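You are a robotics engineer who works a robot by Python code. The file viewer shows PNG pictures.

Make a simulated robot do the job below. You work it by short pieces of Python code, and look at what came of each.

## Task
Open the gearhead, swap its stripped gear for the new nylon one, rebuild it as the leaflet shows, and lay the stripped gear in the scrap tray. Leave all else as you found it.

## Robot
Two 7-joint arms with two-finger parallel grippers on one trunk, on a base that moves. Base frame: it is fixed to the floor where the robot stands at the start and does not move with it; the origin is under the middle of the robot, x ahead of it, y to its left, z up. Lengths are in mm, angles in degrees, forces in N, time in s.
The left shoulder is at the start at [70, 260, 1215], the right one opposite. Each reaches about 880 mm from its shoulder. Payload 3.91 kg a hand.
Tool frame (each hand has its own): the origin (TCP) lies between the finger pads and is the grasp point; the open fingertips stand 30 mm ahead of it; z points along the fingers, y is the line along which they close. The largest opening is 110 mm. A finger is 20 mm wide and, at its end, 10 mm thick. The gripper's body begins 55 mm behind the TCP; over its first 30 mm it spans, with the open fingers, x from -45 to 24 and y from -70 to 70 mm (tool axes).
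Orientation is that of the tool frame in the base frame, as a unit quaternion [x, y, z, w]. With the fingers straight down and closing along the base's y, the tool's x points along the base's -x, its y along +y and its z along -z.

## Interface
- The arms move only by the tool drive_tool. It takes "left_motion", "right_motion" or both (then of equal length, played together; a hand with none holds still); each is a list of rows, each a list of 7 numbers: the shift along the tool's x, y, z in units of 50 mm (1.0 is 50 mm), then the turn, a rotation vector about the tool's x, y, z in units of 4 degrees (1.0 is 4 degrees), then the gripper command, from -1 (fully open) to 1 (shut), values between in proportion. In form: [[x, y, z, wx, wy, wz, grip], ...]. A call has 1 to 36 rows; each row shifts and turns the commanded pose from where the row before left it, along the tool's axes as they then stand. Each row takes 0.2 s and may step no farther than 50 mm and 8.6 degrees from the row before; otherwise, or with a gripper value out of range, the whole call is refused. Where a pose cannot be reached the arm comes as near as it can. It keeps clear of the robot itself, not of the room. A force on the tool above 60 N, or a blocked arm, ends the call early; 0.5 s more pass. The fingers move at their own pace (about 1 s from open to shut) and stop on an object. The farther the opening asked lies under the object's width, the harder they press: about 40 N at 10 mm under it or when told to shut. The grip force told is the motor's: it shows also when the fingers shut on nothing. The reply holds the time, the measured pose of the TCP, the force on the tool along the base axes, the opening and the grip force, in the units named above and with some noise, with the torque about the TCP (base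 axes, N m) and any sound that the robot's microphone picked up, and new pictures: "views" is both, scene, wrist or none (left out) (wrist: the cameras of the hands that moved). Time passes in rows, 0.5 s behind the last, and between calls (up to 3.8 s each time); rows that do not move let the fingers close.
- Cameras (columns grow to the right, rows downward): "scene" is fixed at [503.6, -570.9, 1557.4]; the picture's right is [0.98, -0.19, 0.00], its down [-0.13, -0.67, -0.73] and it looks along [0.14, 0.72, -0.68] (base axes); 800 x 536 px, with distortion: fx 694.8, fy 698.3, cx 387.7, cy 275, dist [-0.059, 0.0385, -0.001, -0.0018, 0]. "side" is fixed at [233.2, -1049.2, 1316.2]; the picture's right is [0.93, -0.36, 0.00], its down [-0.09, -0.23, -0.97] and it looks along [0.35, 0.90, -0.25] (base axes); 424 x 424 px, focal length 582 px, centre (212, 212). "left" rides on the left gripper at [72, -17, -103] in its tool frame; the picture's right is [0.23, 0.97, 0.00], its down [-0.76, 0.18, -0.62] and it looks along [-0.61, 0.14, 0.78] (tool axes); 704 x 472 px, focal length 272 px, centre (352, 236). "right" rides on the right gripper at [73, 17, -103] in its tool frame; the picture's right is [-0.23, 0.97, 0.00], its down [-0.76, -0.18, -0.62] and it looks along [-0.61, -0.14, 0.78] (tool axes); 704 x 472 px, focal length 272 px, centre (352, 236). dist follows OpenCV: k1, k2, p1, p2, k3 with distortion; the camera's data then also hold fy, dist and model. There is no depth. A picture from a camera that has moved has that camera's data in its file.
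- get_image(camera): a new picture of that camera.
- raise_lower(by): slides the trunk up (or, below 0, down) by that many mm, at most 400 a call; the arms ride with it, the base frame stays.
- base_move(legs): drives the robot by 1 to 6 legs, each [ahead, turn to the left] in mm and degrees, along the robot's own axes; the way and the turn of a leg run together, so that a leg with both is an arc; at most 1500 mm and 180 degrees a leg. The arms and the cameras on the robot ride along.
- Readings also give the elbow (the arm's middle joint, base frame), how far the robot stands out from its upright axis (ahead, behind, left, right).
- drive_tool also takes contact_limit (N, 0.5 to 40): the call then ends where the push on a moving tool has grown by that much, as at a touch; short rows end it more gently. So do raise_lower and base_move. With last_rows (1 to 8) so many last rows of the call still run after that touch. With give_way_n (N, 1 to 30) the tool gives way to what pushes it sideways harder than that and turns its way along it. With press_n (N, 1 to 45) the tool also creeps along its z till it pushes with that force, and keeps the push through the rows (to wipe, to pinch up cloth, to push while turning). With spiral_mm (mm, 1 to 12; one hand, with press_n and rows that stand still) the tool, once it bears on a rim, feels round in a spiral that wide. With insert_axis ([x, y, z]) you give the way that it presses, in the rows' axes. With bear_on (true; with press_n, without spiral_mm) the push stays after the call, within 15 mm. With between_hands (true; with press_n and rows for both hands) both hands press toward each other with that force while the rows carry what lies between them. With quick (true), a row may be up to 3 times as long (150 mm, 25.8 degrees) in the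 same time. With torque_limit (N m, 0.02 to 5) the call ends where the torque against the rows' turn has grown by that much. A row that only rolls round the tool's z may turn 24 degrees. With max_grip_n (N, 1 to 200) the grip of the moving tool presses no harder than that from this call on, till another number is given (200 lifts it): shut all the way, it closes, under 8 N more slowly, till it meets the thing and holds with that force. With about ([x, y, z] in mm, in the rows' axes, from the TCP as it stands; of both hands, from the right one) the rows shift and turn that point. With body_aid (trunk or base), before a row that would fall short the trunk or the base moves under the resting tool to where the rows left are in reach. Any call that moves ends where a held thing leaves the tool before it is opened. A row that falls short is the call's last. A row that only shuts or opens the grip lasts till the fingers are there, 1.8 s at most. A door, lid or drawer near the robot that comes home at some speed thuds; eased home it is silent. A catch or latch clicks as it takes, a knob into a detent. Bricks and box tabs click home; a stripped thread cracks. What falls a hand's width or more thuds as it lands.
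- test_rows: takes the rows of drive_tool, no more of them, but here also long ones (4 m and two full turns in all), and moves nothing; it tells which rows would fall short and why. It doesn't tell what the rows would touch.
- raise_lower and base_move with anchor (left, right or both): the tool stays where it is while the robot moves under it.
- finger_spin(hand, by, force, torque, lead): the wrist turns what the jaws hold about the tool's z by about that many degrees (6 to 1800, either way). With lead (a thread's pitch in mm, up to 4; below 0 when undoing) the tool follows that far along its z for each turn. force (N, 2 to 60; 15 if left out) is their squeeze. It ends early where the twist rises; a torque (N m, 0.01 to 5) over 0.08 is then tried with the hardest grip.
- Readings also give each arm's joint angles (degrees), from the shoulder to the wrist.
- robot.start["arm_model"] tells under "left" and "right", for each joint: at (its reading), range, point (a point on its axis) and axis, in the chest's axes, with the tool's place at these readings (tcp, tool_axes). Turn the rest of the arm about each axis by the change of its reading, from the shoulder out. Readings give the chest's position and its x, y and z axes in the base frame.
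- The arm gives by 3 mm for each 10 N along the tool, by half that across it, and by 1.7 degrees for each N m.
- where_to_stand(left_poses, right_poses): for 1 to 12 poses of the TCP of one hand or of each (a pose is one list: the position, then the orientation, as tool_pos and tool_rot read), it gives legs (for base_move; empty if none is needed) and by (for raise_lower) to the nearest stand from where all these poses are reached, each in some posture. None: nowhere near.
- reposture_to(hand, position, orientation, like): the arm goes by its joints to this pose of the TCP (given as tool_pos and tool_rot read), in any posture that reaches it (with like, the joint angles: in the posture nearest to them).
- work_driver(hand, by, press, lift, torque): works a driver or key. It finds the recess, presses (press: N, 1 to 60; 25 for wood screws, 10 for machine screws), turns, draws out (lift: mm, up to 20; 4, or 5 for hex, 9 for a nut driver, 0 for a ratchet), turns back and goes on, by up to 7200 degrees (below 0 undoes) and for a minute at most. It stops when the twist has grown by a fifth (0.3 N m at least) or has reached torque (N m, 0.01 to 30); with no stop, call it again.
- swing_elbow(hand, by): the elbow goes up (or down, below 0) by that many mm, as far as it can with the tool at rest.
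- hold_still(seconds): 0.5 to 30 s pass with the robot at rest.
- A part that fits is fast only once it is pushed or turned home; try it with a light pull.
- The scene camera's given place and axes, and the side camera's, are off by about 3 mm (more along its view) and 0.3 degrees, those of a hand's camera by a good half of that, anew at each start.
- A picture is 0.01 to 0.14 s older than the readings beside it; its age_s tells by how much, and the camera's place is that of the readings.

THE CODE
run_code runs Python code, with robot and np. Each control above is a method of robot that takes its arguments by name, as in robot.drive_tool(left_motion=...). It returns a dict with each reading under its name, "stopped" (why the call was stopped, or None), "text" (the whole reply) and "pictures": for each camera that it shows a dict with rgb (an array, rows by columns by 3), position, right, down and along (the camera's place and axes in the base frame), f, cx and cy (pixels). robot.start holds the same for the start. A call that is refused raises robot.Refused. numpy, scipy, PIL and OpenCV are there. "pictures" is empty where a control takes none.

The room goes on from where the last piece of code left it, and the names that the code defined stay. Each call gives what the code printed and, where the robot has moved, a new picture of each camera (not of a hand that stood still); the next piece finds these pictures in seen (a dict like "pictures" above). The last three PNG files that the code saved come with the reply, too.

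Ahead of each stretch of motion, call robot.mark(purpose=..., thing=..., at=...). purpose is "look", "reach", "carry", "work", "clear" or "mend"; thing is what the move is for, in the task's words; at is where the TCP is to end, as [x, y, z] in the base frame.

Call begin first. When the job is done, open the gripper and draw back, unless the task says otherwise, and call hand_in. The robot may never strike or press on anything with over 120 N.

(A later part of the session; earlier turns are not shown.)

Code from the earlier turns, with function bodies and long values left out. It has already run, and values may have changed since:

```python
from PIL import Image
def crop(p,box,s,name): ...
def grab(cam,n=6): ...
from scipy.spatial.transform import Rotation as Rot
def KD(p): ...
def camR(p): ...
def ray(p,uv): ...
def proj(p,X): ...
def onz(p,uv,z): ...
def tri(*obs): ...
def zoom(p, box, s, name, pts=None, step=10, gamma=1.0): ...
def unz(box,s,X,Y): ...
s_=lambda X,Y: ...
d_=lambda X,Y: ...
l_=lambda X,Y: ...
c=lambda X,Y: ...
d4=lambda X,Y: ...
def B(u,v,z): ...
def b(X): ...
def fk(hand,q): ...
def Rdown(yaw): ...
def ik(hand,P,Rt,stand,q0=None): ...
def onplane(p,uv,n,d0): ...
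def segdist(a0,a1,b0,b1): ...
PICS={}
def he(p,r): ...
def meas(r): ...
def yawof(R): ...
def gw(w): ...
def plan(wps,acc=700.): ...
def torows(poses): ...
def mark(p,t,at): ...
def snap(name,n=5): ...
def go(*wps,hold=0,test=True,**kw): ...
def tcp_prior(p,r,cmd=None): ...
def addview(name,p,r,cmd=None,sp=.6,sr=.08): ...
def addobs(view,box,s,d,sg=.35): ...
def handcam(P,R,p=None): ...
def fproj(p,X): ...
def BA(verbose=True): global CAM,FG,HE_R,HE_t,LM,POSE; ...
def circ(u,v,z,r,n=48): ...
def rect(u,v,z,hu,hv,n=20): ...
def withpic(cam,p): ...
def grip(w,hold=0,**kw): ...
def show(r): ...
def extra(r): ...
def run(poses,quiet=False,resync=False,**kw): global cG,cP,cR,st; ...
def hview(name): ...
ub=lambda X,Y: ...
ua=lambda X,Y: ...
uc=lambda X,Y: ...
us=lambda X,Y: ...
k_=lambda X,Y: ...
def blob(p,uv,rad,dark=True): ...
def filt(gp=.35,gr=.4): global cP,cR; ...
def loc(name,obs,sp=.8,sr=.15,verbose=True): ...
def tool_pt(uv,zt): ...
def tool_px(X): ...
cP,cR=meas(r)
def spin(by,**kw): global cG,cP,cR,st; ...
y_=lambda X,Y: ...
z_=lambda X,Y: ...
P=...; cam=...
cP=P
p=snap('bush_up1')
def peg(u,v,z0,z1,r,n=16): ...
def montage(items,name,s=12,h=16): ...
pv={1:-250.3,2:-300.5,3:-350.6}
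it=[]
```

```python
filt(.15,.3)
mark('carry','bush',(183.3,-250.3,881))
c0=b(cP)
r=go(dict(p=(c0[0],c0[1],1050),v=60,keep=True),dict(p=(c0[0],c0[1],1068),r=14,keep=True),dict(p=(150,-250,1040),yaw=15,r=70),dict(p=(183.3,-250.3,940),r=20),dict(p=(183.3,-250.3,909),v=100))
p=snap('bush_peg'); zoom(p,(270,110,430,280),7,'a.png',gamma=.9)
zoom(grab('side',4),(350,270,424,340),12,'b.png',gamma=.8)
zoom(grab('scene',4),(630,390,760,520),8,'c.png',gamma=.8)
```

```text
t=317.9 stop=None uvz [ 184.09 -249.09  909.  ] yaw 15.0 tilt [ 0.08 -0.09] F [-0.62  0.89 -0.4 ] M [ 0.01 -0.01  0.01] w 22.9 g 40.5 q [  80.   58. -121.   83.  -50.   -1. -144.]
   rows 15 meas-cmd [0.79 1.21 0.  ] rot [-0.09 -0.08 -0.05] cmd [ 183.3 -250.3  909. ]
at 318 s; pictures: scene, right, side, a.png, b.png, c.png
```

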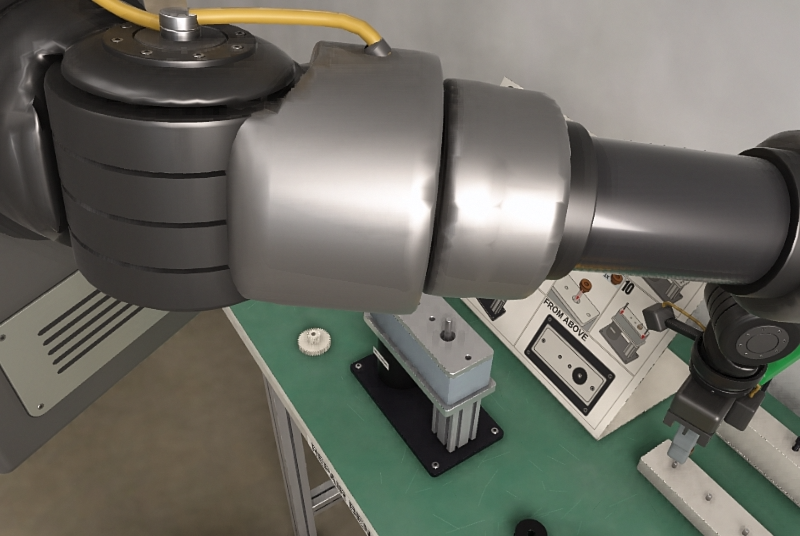

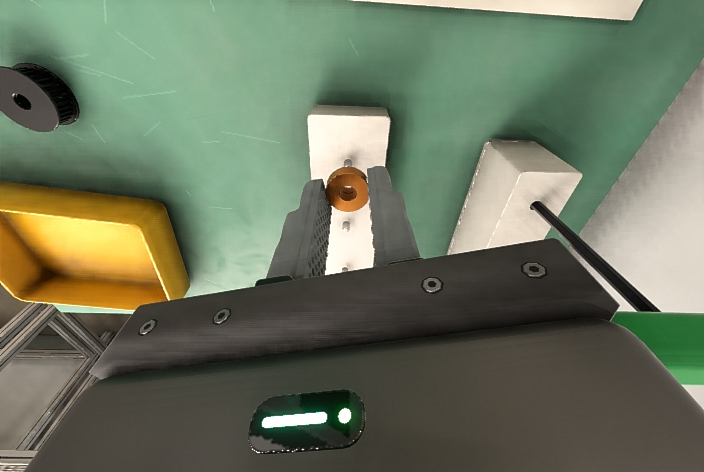

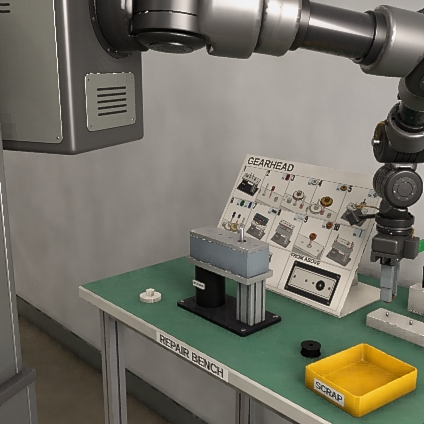

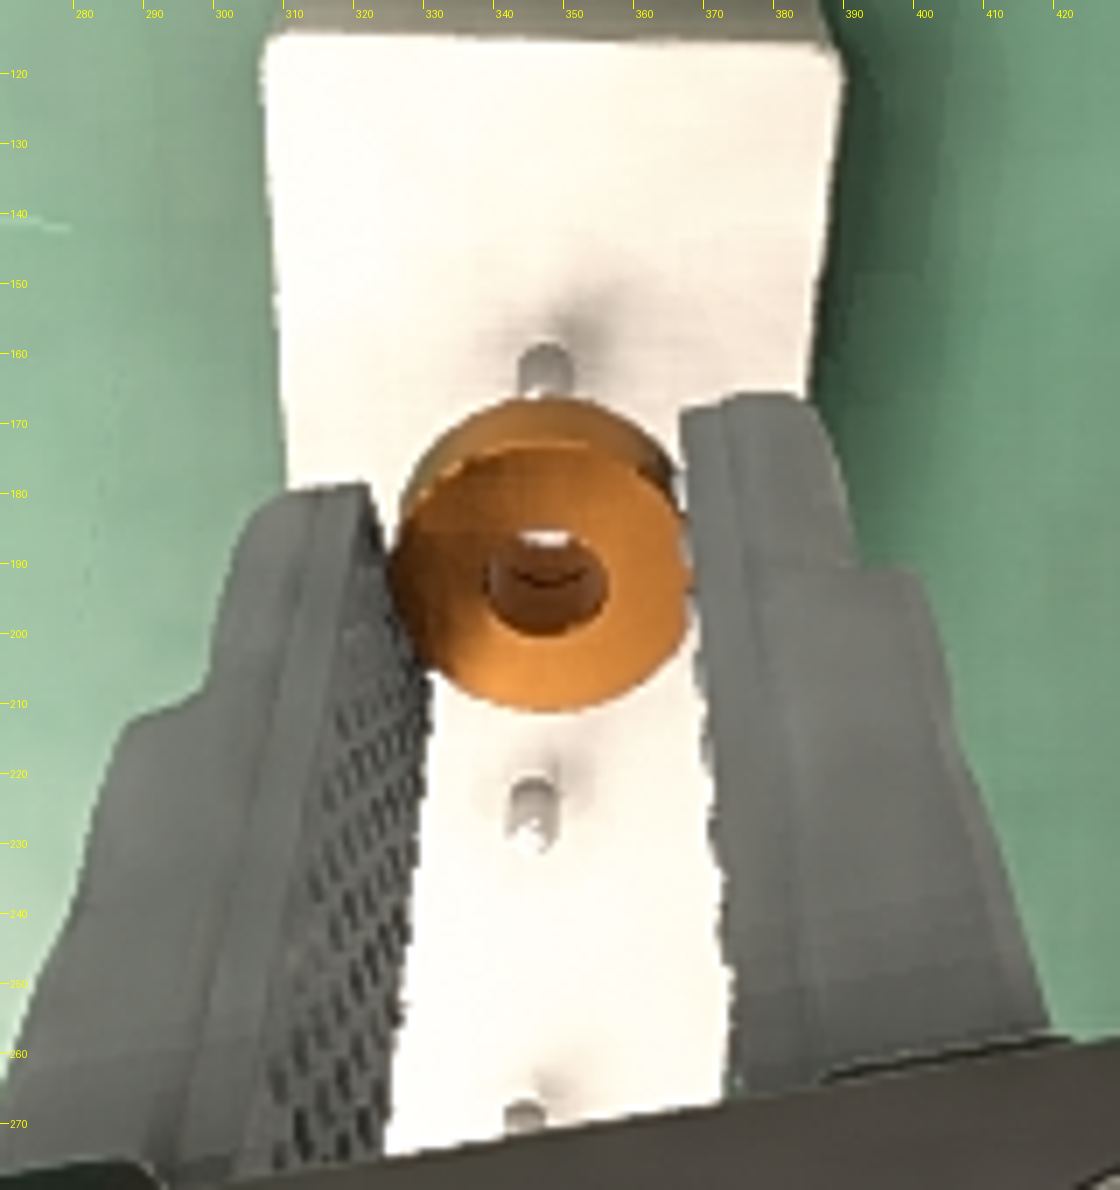

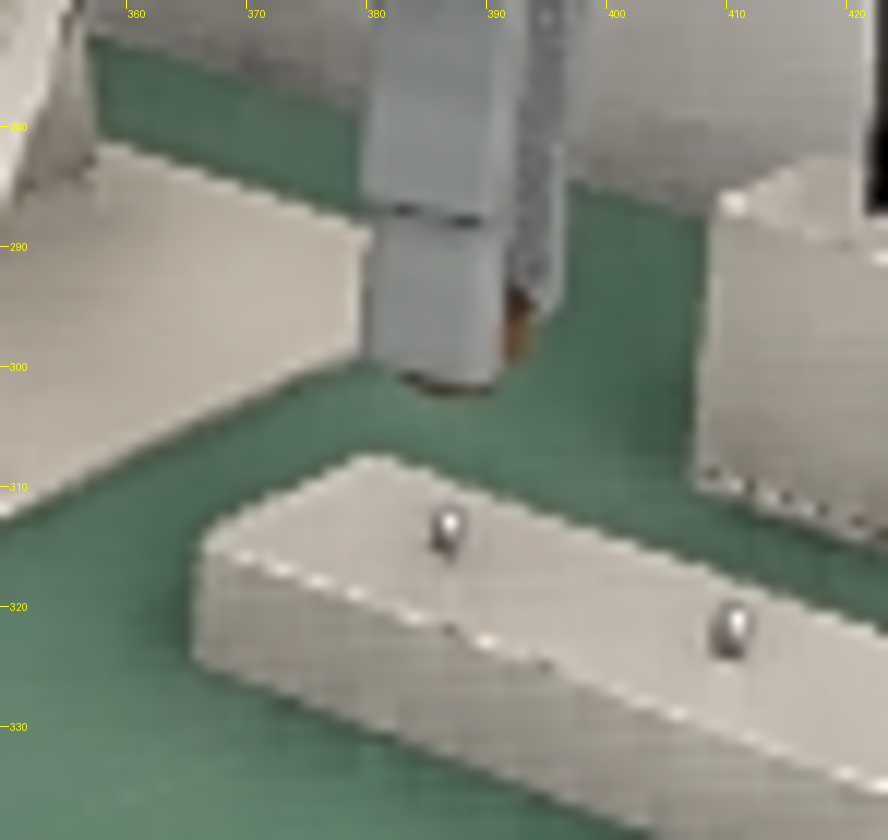

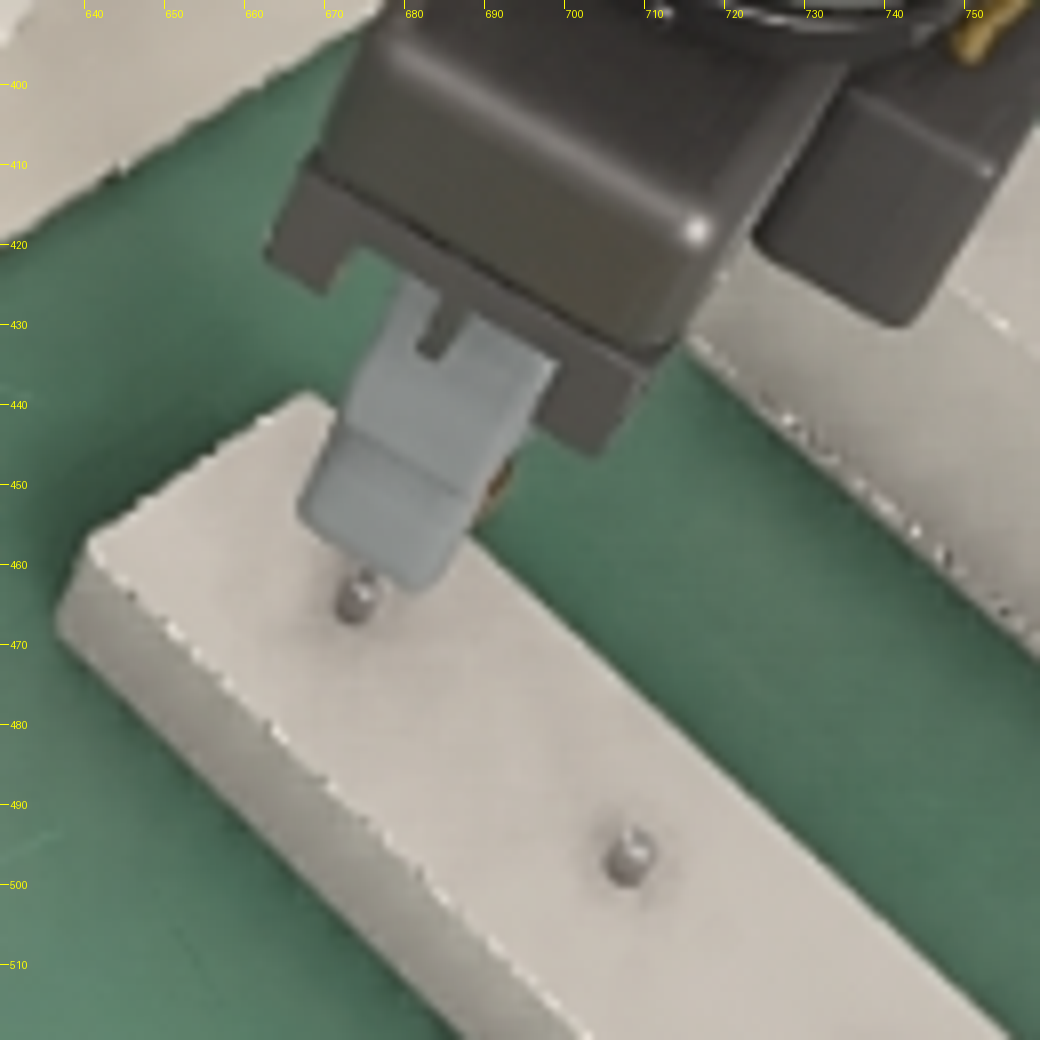

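```python
z_=lambda X,Y:unz((270,110),7,X,Y)
hv=hview('bush_peg'); P,R=tcp_prior(*PICS['bush_peg'][:2],PICS['bush_peg'][2:])
pg=[b(onz(hv,z_(*q),841)) for q in [(546,369),(534,799),(524,1117)]]; print(b(P),pg)
bt=tool_pt(z_(547,584),24.3); print('bush in tool',bt); X=b(P+R@np.array([bt[0],bt[1],39])); print(X)
d=pg[0]-X; print(d)
cP=P; filt(0,.3); c0=b(cP)
r=go(dict(p=(c0[0]+d[0],c0[1]+d[1],896),v=25),dict(p=(c0[0]+d[0],c0[1]+d[1],874),v=15),contact_limit=2.5)
p=snap('bush_set'); zoom(p,(270,110,430,280),6,'a.png',gamma=.9)
```

```text
[ 183.9  -249.86  909.02] [array([ 183.22, -251.03,  841.  ]), array([ 183.14, -301.48,  841.  ]), array([ 182.92, -351.85,  841.  ])]
bush in tool [ 0.69 -0.01 24.3 ]
[ 183.76 -249.23  870.02]
[ -0.53  -1.79 -29.02]
t=320.6 stop=stopped in row 11 (right hand): the force on the tool changed by as much as was asked; the commanded pose now lies on the row's line, as far along as the tool got uvz [ 183.16 -250.12  881.1 ] yaw 15.0 tilt [ 0.08 -0.09] F [-0.25  0.74  0.8 ] M [ 0.03 -0.01 -0.01] w 22.9 g 39.8 q [  75.   55. -121.   79.  -46.   -1. -145.]
   rows 11 meas-cmd [-0.21  1.54  7.1 ] rot [-0.09 -0.08 -0.03] cmd [ 183.36 -251.66  881.1 ]
   TEXT ["stopped in row 11 (right hand): the force on the tool changed by as much as was asked; the commanded pose now lies on the row's line, as far along as the tool got"]
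at 321 s; pictures: scene, right, side, a.png
```

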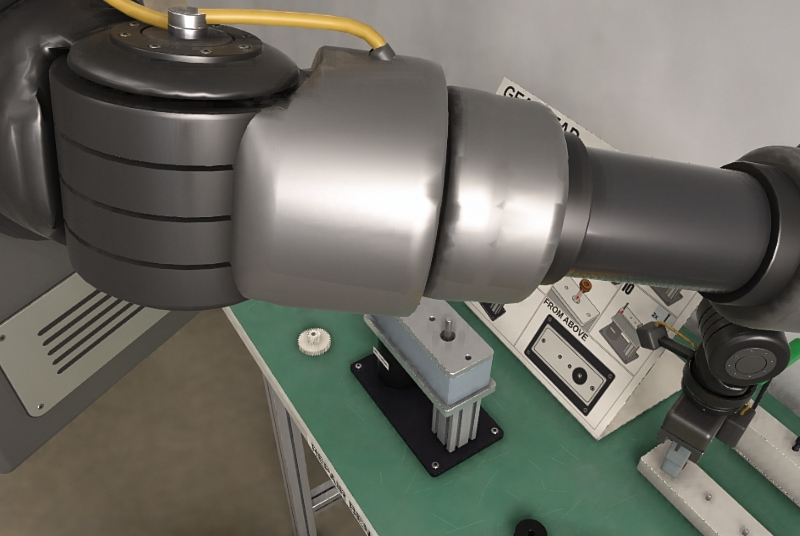

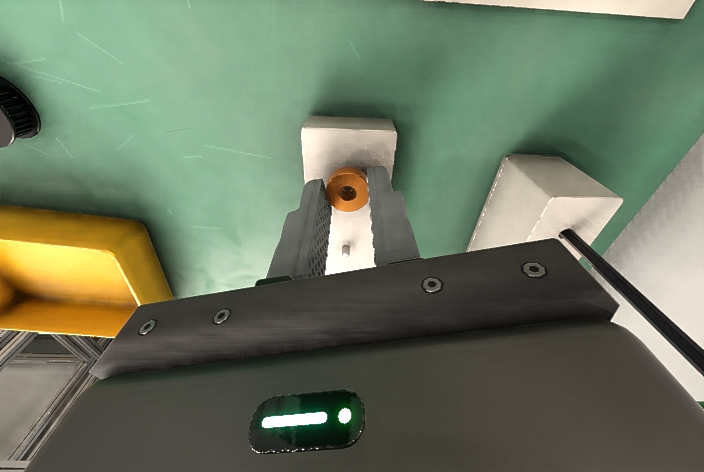

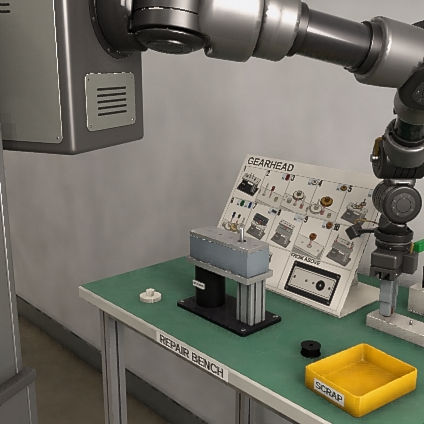

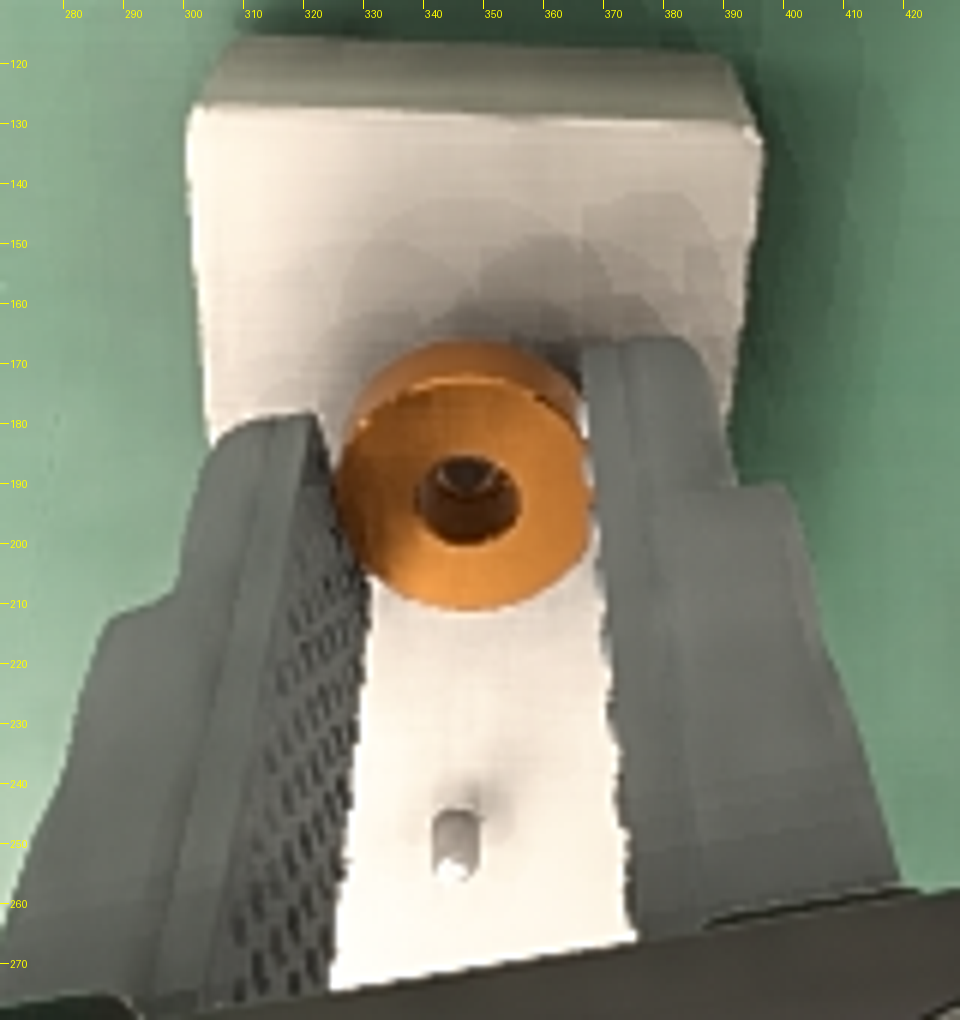

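```python
filt(.3,.3); BUSH=b(cP); print(BUSH)
mark('clear','bush',(183,-251,930))
r=grip(34,quiet=True); p=snap('bush_rel')
mark('reach','cover',(-0.5,-0.8,1006.5))
c0=b(cP)
r=go(dict(p=(c0[0],c0[1],925),v=150,r=20),dict(p=(120,-215,1055),r=70,w=76),dict(p=(-0.5,-0.8,1062),yaw=0,r=22),dict(p=(-0.5,-0.8,1022),v=100))
p=snap('cover_pre'); zoom(p,(220,0,470,290),4.5,'a.png',gamma=.9)
```

```text
[ 183.3  -251.19  881.1 ]
t=324.6 stop=None uvz [  -0.84   -1.07 1023.2 ] yaw 0.3 tilt [-0.04  0.25] F [ 0.17  0.15 -0.3 ] M [-0.04  0.01  0.01] w 76.2 g 0.0 q [  91.   30. -116.  126.  -68.  -14.  -64.]
   rows 14 meas-cmd [-0.34 -0.27  1.2 ] rot [0.25 0.03 0.3 ] cmd [  -0.5   -0.8 1022. ]
at 325 s; pictures: scene, right, side, a.png
```

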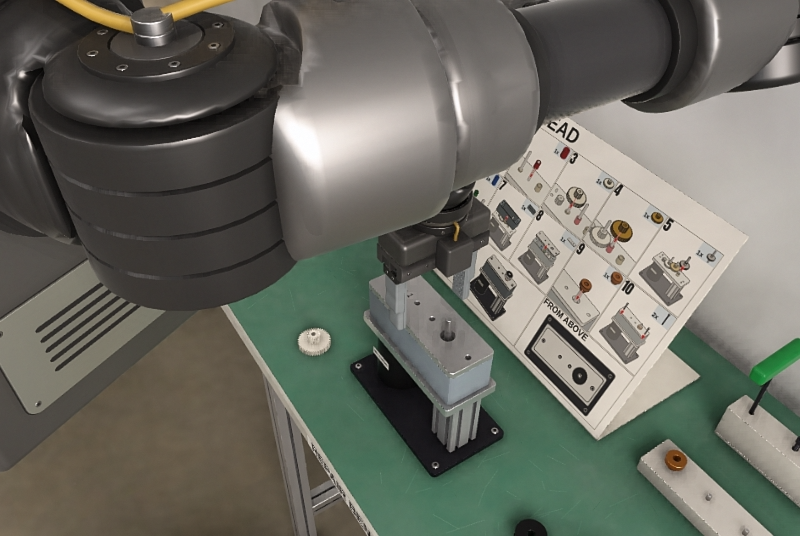

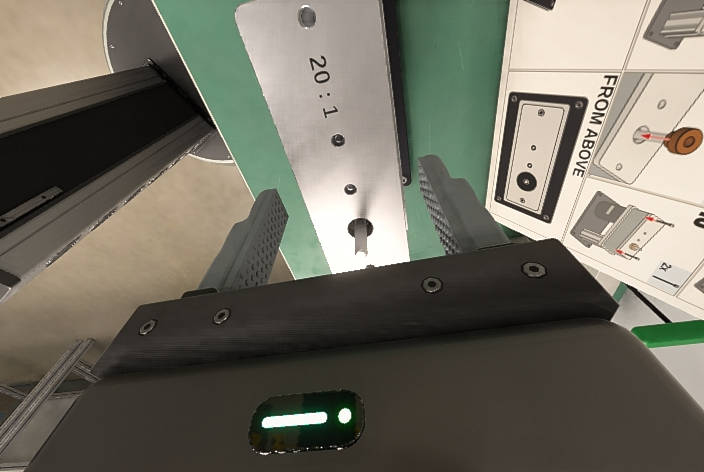

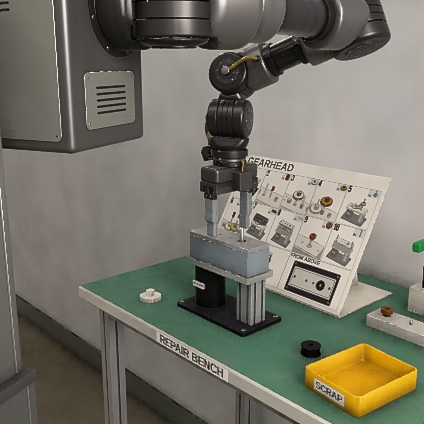

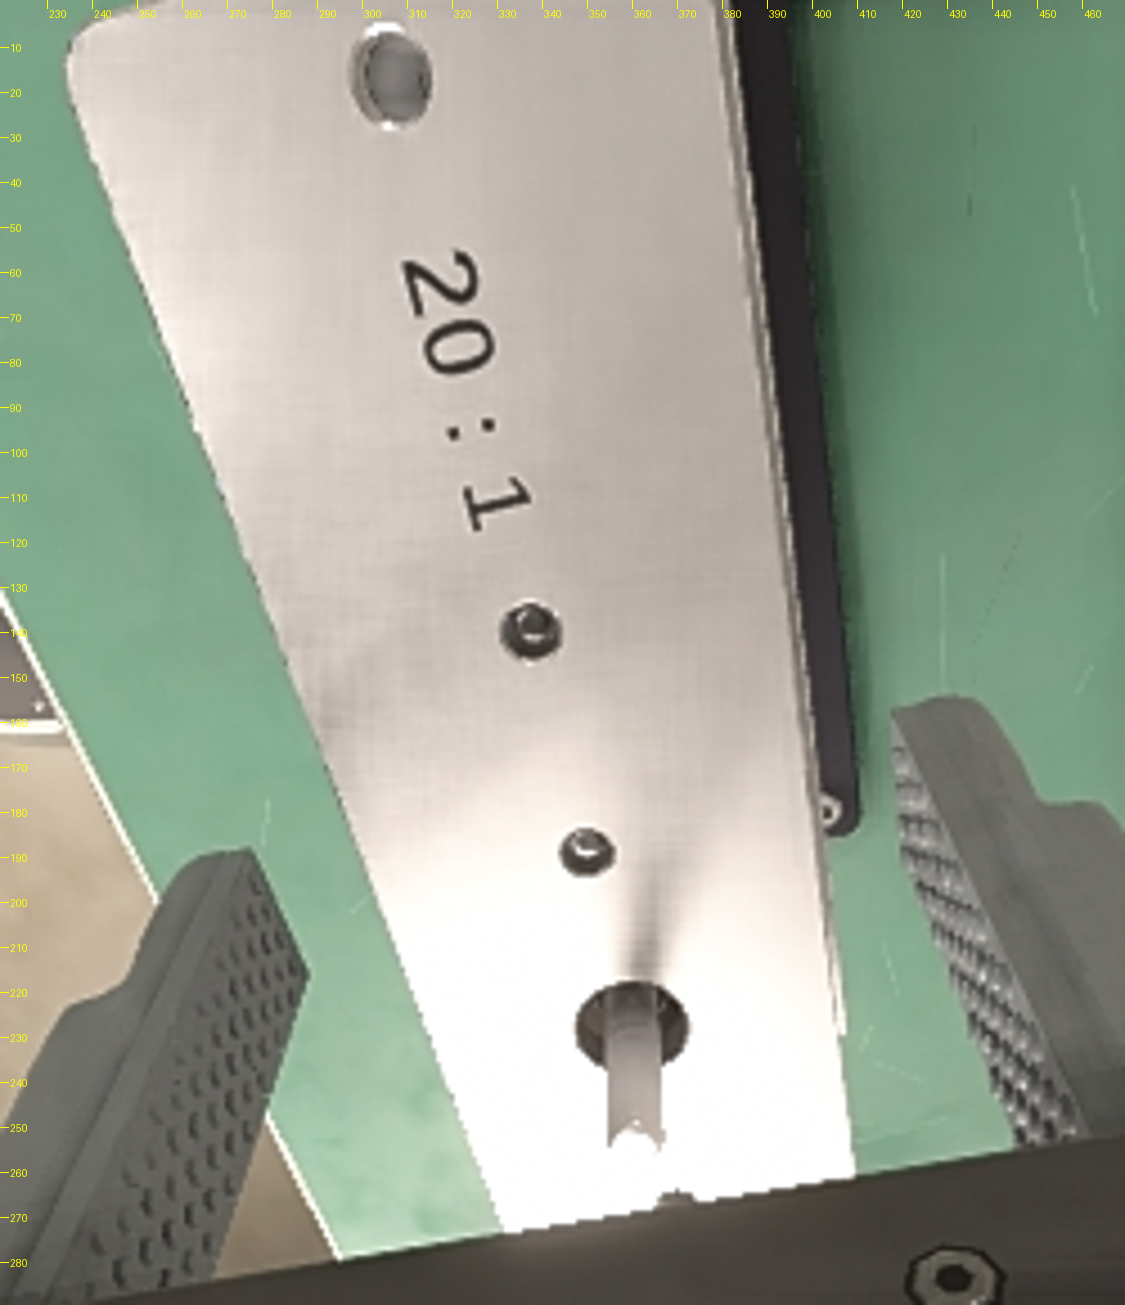

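```python
z_=lambda X,Y:unz((280,20),6,X,Y)
Pt,Rt,_=loc('s2_touch',[(LM['holeB'],z_(178,149),.4),(LM['shaft'],z_(281,712),.4),(LM['b3'],z_(700,593),.4),(LM['screw2']+[0,0,.5],unz((310,160),14,535,492),.3)])
z_=lambda X,Y:unz((220,0),4.5,X,Y)
LM['hole1']=B(-0.5,74.1,981.3); LM['holeC']=B(-0.6,-38.05,981.3)
P,R,cam=loc('cover_pre',[(LM['hole1'],z_(390,78),.4),(LM['holeA'],z_(531,632),.3),(LM['holeB'],z_(587,852),.3),(LM['holeC'],z_(632,1027),.3),(LM['b3'],z_(827,812),.4)])
M=np.vstack([rect(-0.55,-0.8,981.3,30,84.5),rect(-0.55,-0.8,975.3,30,84.5)])
print('edges',[b(onz(cam,z_(*q),981.3))[:2] for q in [(90,160),(270,610),(500,1228),(725,120),(790,620),(853,1170)]])
zoom(PICS['s1_pre'][0],(290,140,410,190),10,'a.png',fproj(hview('s1_pre'),M),gamma=.9)
```

```text
loc [  -0.69  -74.82 1012.2 ] yaw -0.14 tilt [0.38 0.04] prior [  -1.12  -75.18 1012.26] res [ 0.5 -1.3 -1.1  2.6 -0.8  0.8  1.  -1.8]
loc [   0.08   -1.88 1022.76] yaw 0.34 tilt [-0.16  0.34] prior [  -0.89   -1.21 1023.1 ] res [-0.6  0.6  0.9 -0.6  0.5 -1.  -0.4  1.4 -0.8 -0.8]
edges [array([-30.33,  74.61]), array([-29.64,  31.03]), array([-30.81, -74.48]), array([29.35, 64.36]), array([29.62, 16.66]), array([ 28.8 , -73.83])]
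at 325 s; pictures: a.png
```

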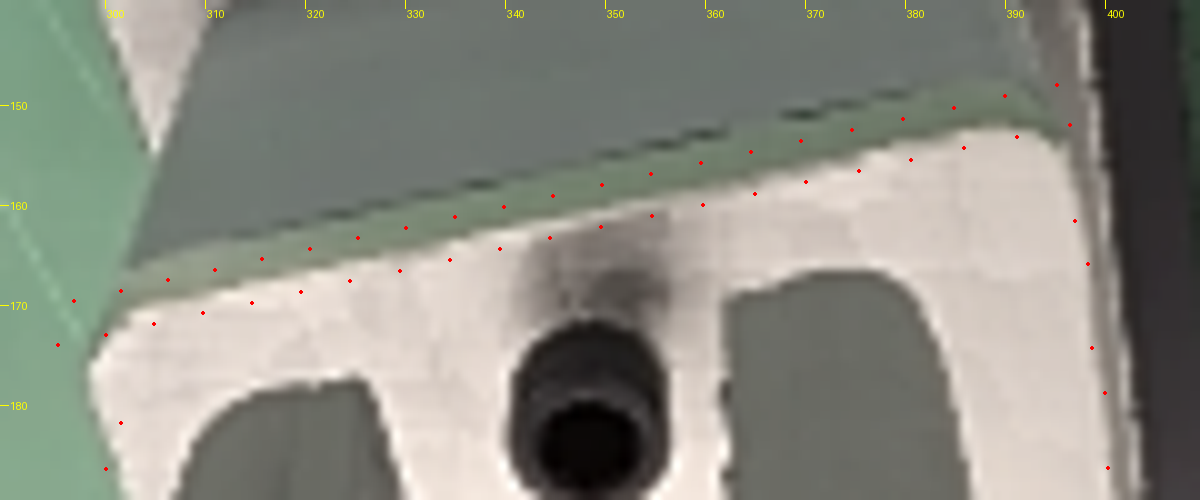

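```python
cP=P; cR=Rot.from_matrix(np.array([cR,R,R])).mean().as_matrix()
r=go(dict(p=(-0.5,-0.8,1007.7),yaw=-0.15,v=50,w=70))
p=snap('cover_low')
r=grip(0)
p=snap('cover_grip'); zoom(p,(220,0,470,290),4.5,'a.png',gamma=.9)
zoom(grab('side',4),(180,205,285,290),11,'b.png',gamma=.8)
```

```text
t=325.5 stop=None uvz [  -0.74   -0.79 1007.9 ] yaw -0.2 tilt [ 0.16 -0.03] F [-0.11  0.26 -0.1 ] M [0.02 0.   0.  ] w 69.7 g 0.1 q [  89.   29. -116.  124.  -68.  -16.  -64.]
   rows 2 meas-cmd [-0.24  0.01  0.2 ] rot [-0.03 -0.16 -0.05] cmd [  -0.5   -0.8 1007.7]
t=326.4 stop=None uvz [  -0.7    -0.69 1008.  ] yaw -0.2 tilt [ 0.32 -0.06] F [-0.49 -0.29  0.42] M [0.1  0.06 0.02] w 59.8 g 40.0 q [  89.   29. -116.  124.  -68.  -16.  -64.]
   rows 1 meas-cmd [-0.2   0.11  0.3 ] rot [-0.06 -0.32 -0.05] cmd [  -0.5   -0.8 1007.7]
at 326 s; pictures: scene, right, side, a.png, b.png
```

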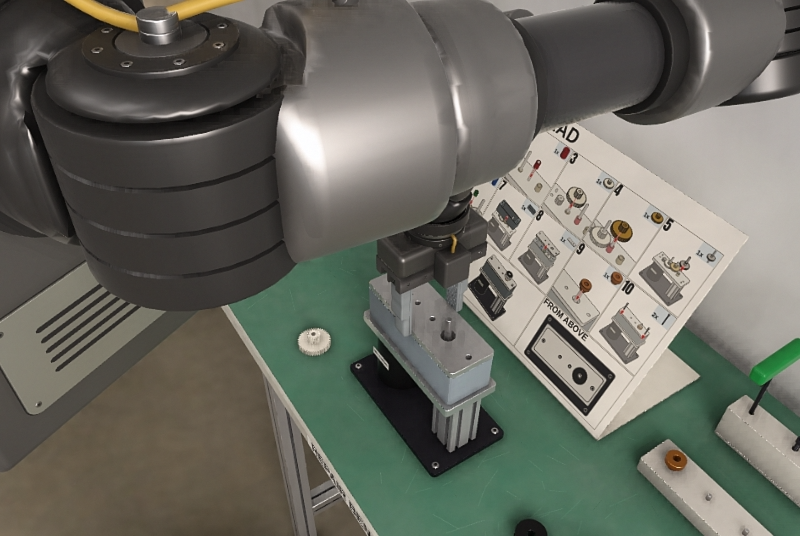

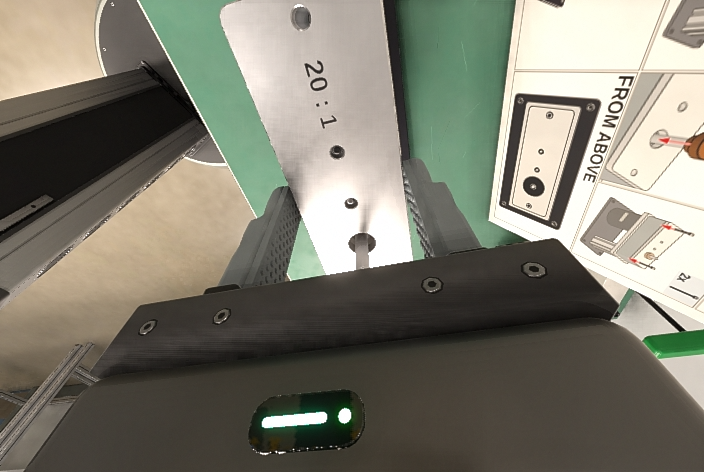

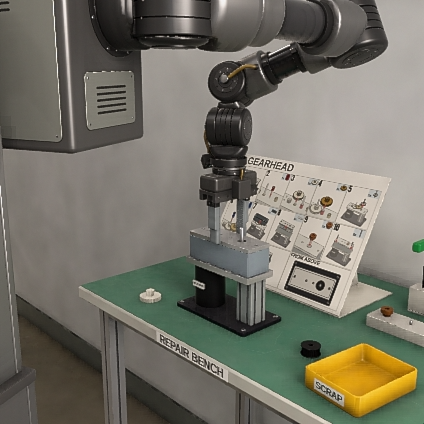

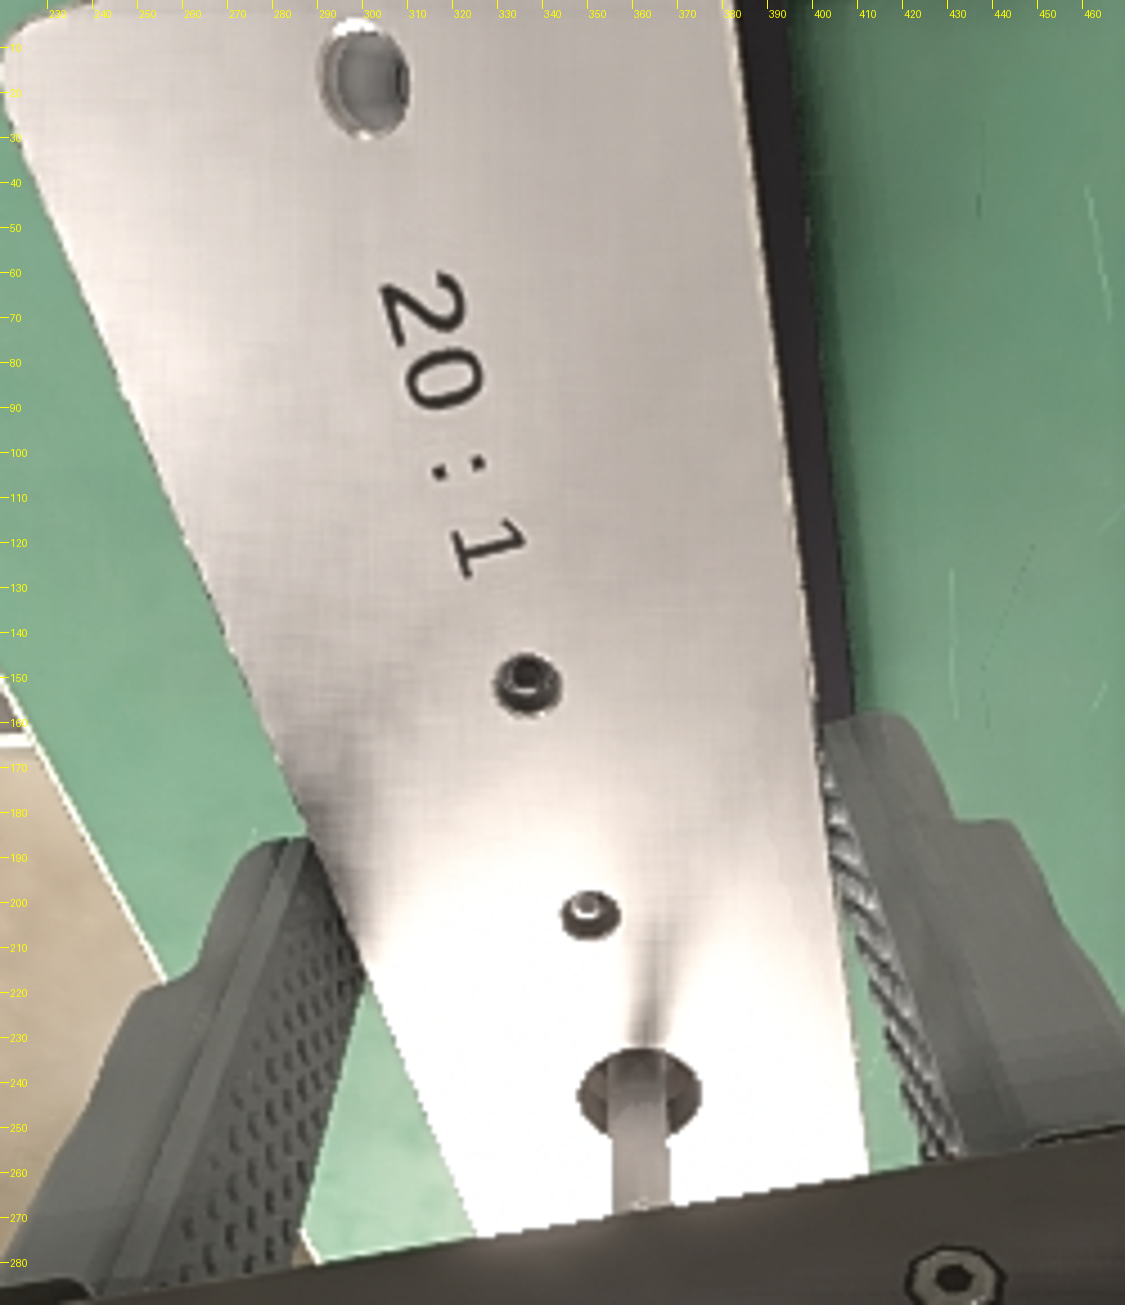

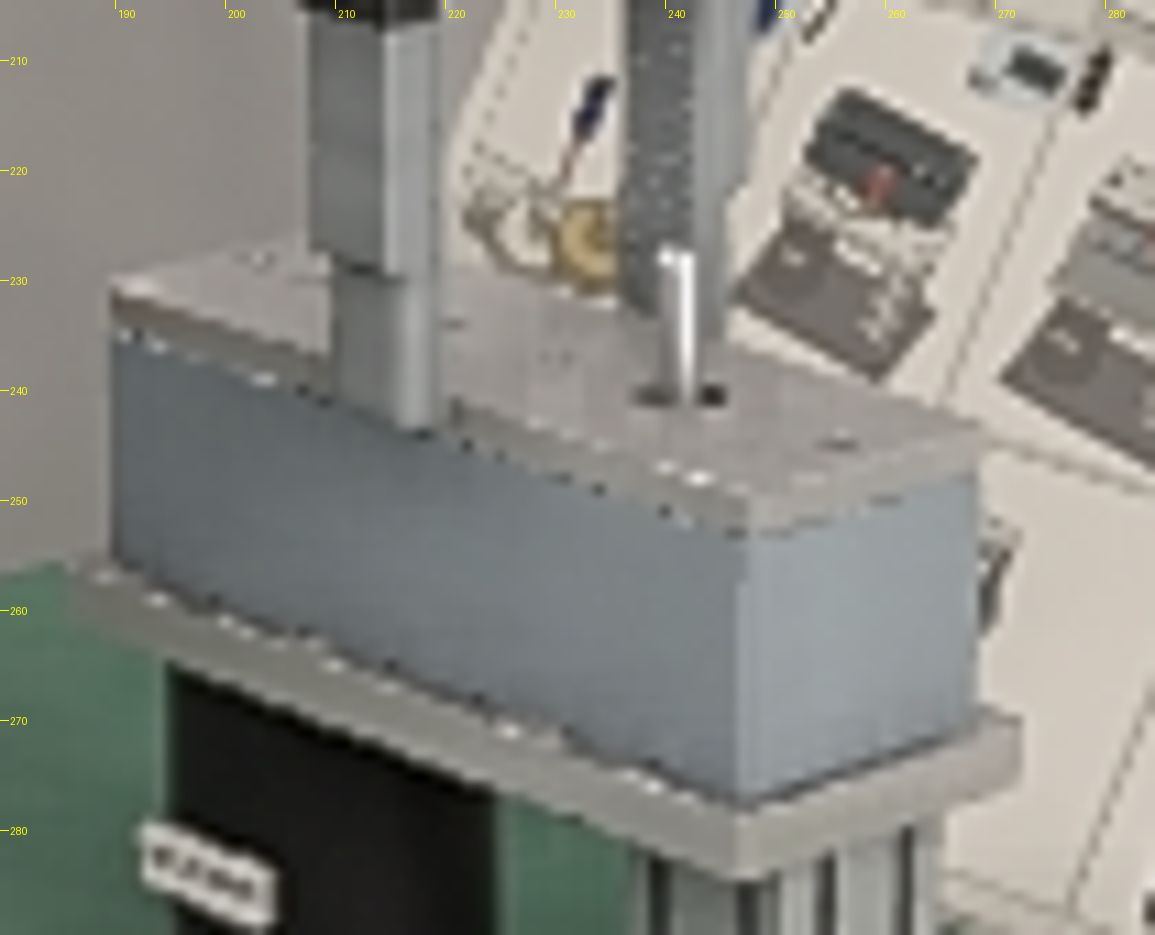

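```python
mark('carry','cover',(25,222,846))
r=go(dict(p=(-0.5,-0.8,1052),v=25,keep=True),contact_limit=12)
p=snap('cover_up')
SDu=grab('side',5); SCu=grab('scene',5)
zoom(SDu,(180,185,285,290),11,'b.png',gamma=.8); zoom(SCu,(355,230,505,420),7,'c.png',gamma=.8)
```

```text
t=328.9 stop=None uvz [  -0.36   -0.93 1052.1 ] yaw -0.2 tilt [ 0.16 -0.03] F [-0.11 -0.28 -2.7 ] M [-0.02 -0.02  0.04] w 59.8 g 39.6 q [  94.   30. -114.  129.  -71.  -11.  -59.]
   rows 10 meas-cmd [ 0.14 -0.13  0.1 ] rot [-0.03 -0.16 -0.05] cmd [  -0.5   -0.8 1052. ]
at 329 s; pictures: scene, right, side, b.png, c.png
```

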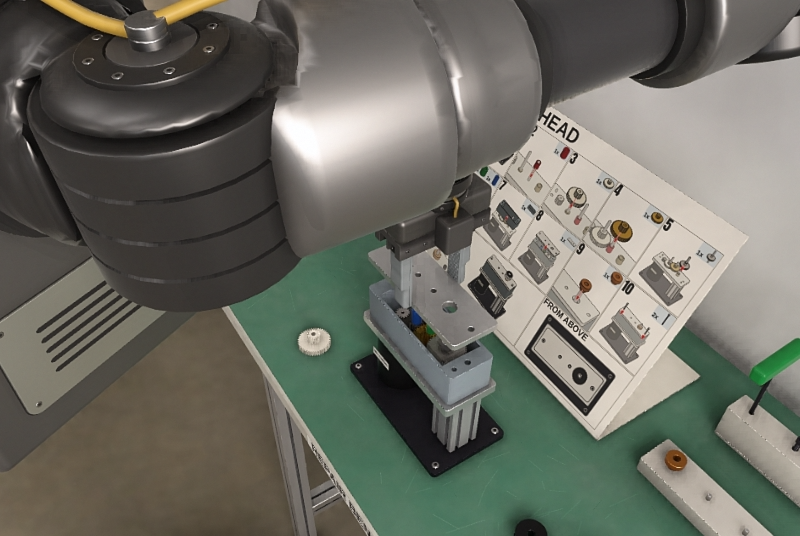

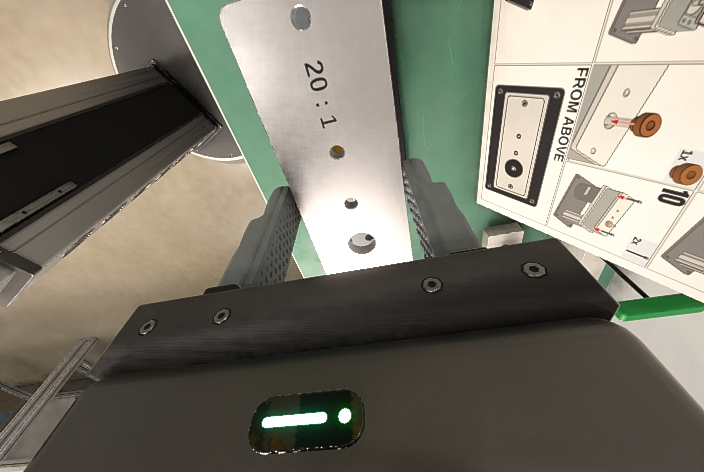

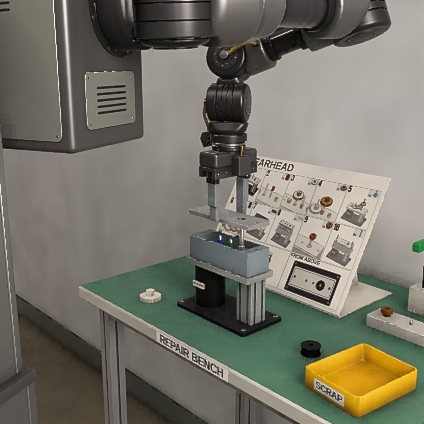

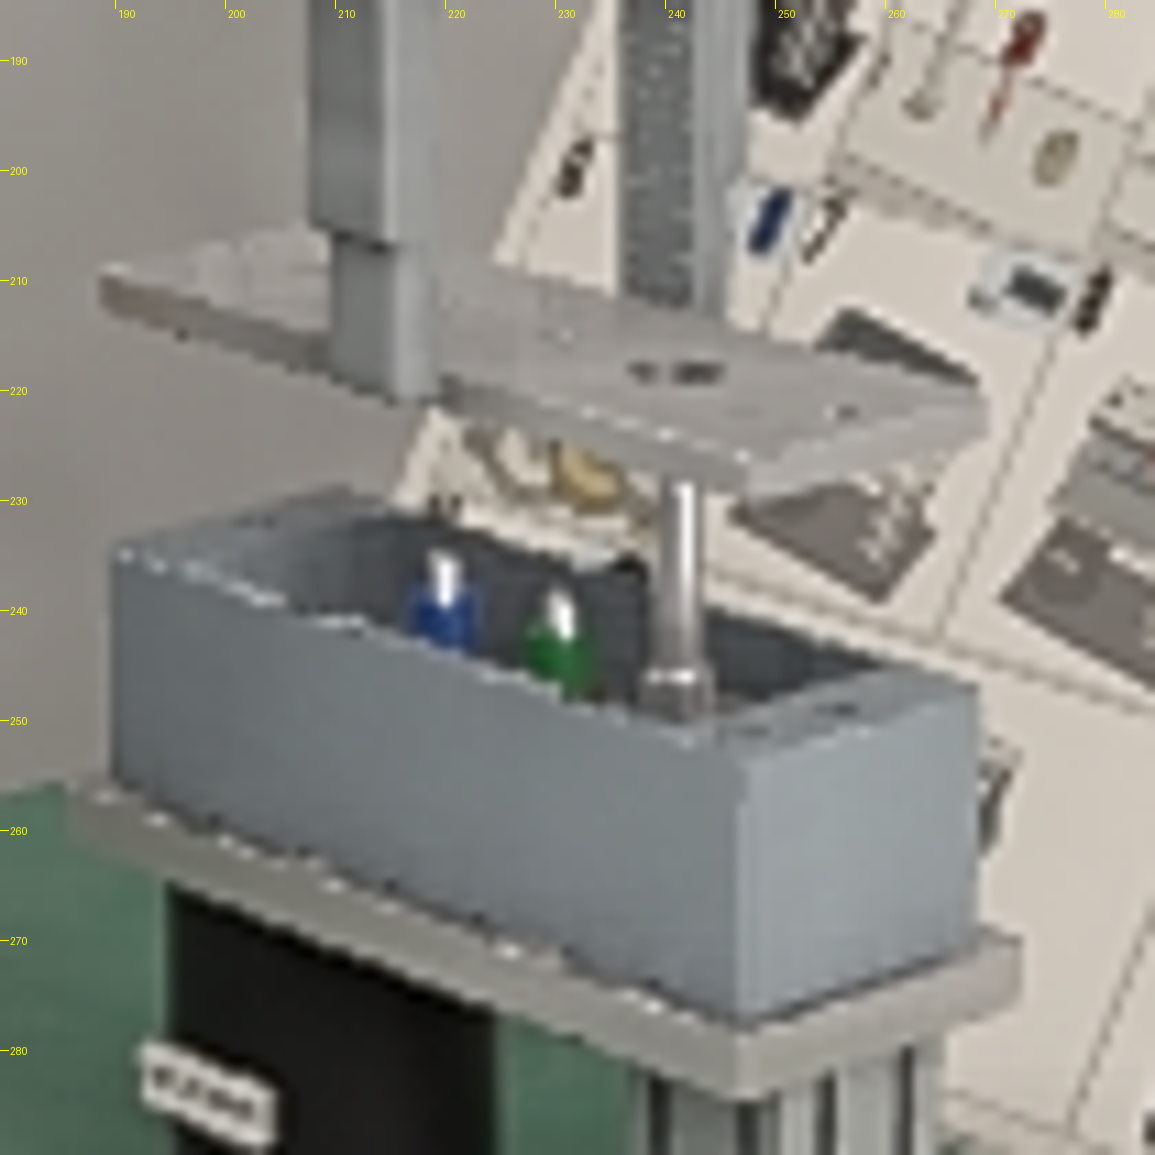

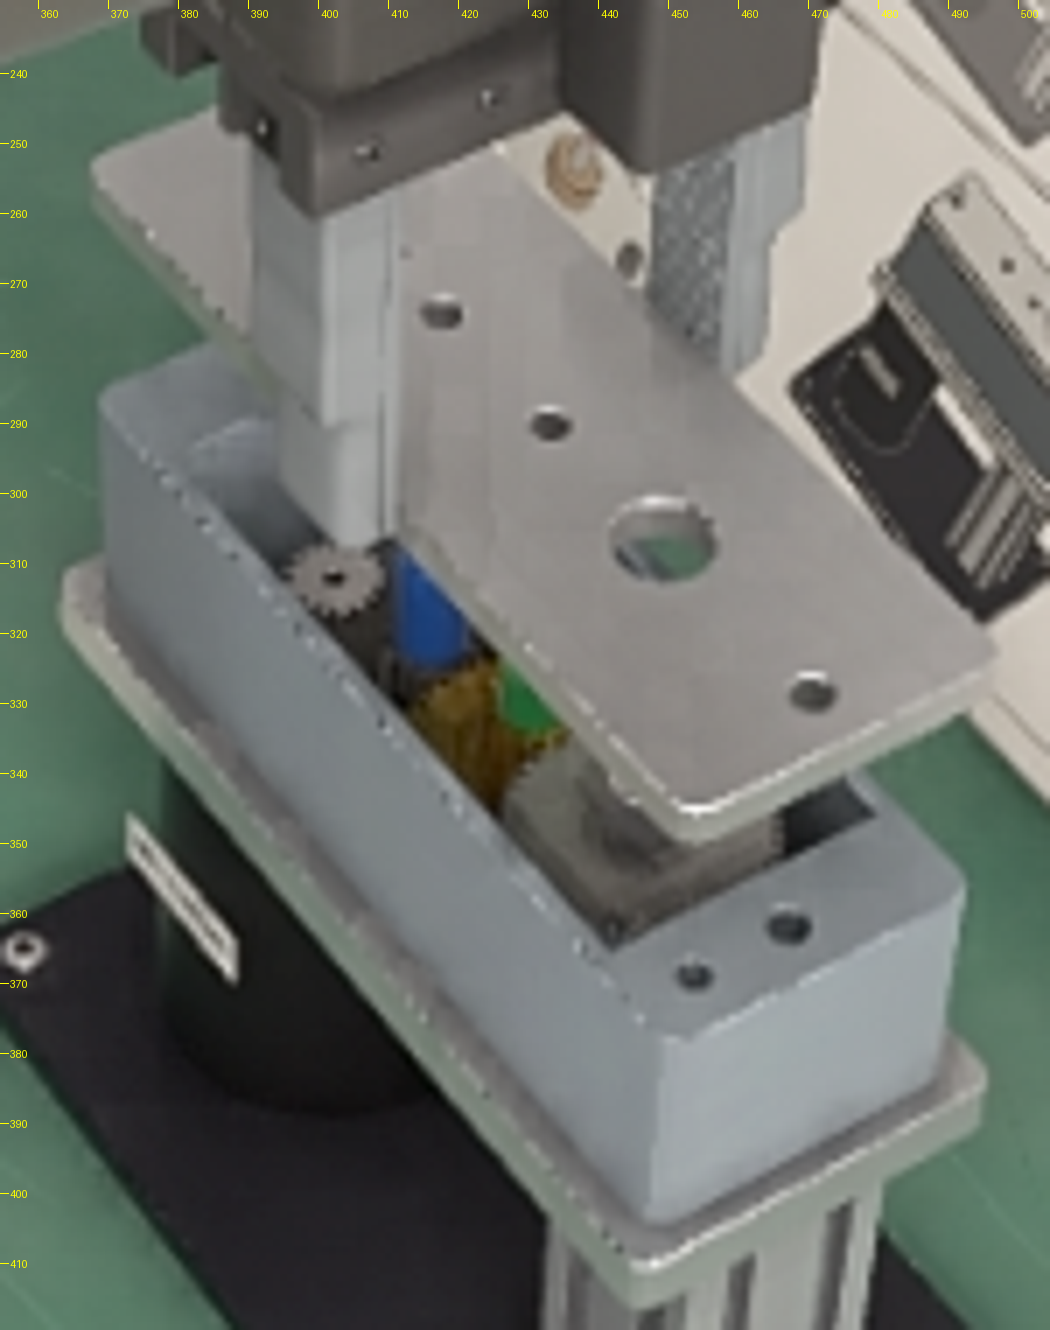

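```python
filt(.15,.3)
wps=[dict(p=(22,222,1058),r=55,v=200),dict(p=(22,222,866),v=200)]
print(robot.test_rows(right_motion=torows(plan(wps+[dict(p=(22,222,845))])))['text'])
r=go(*wps)
p=snap('cover_tab')
SDu=grab('side',5); SCu=grab('scene',5)
zoom(SDu,(130,230,220,310),13,'b.png',gamma=.8); zoom(SCu,(355,255,505,420),7,'c.png',gamma=.7)
```

```text
every row is in reach
t=331.7 stop=None uvz [ 21.65 221.25 862.5 ] yaw -0.1 tilt [0.25 0.03] F [ 0.8   0.12 -2.3 ] M [-0.02 -0.   -0.02] w 59.8 g 40.2 q [  75.   -7. -123.   64.  -55.   -1.  -81.]
   rows 12 meas-cmd [-0.35 -0.75 -3.5 ] rot [ 0.03 -0.25  0.06] cmd [ 22. 222. 866.]
at 332 s; pictures: scene, right, side, b.png, c.png
```

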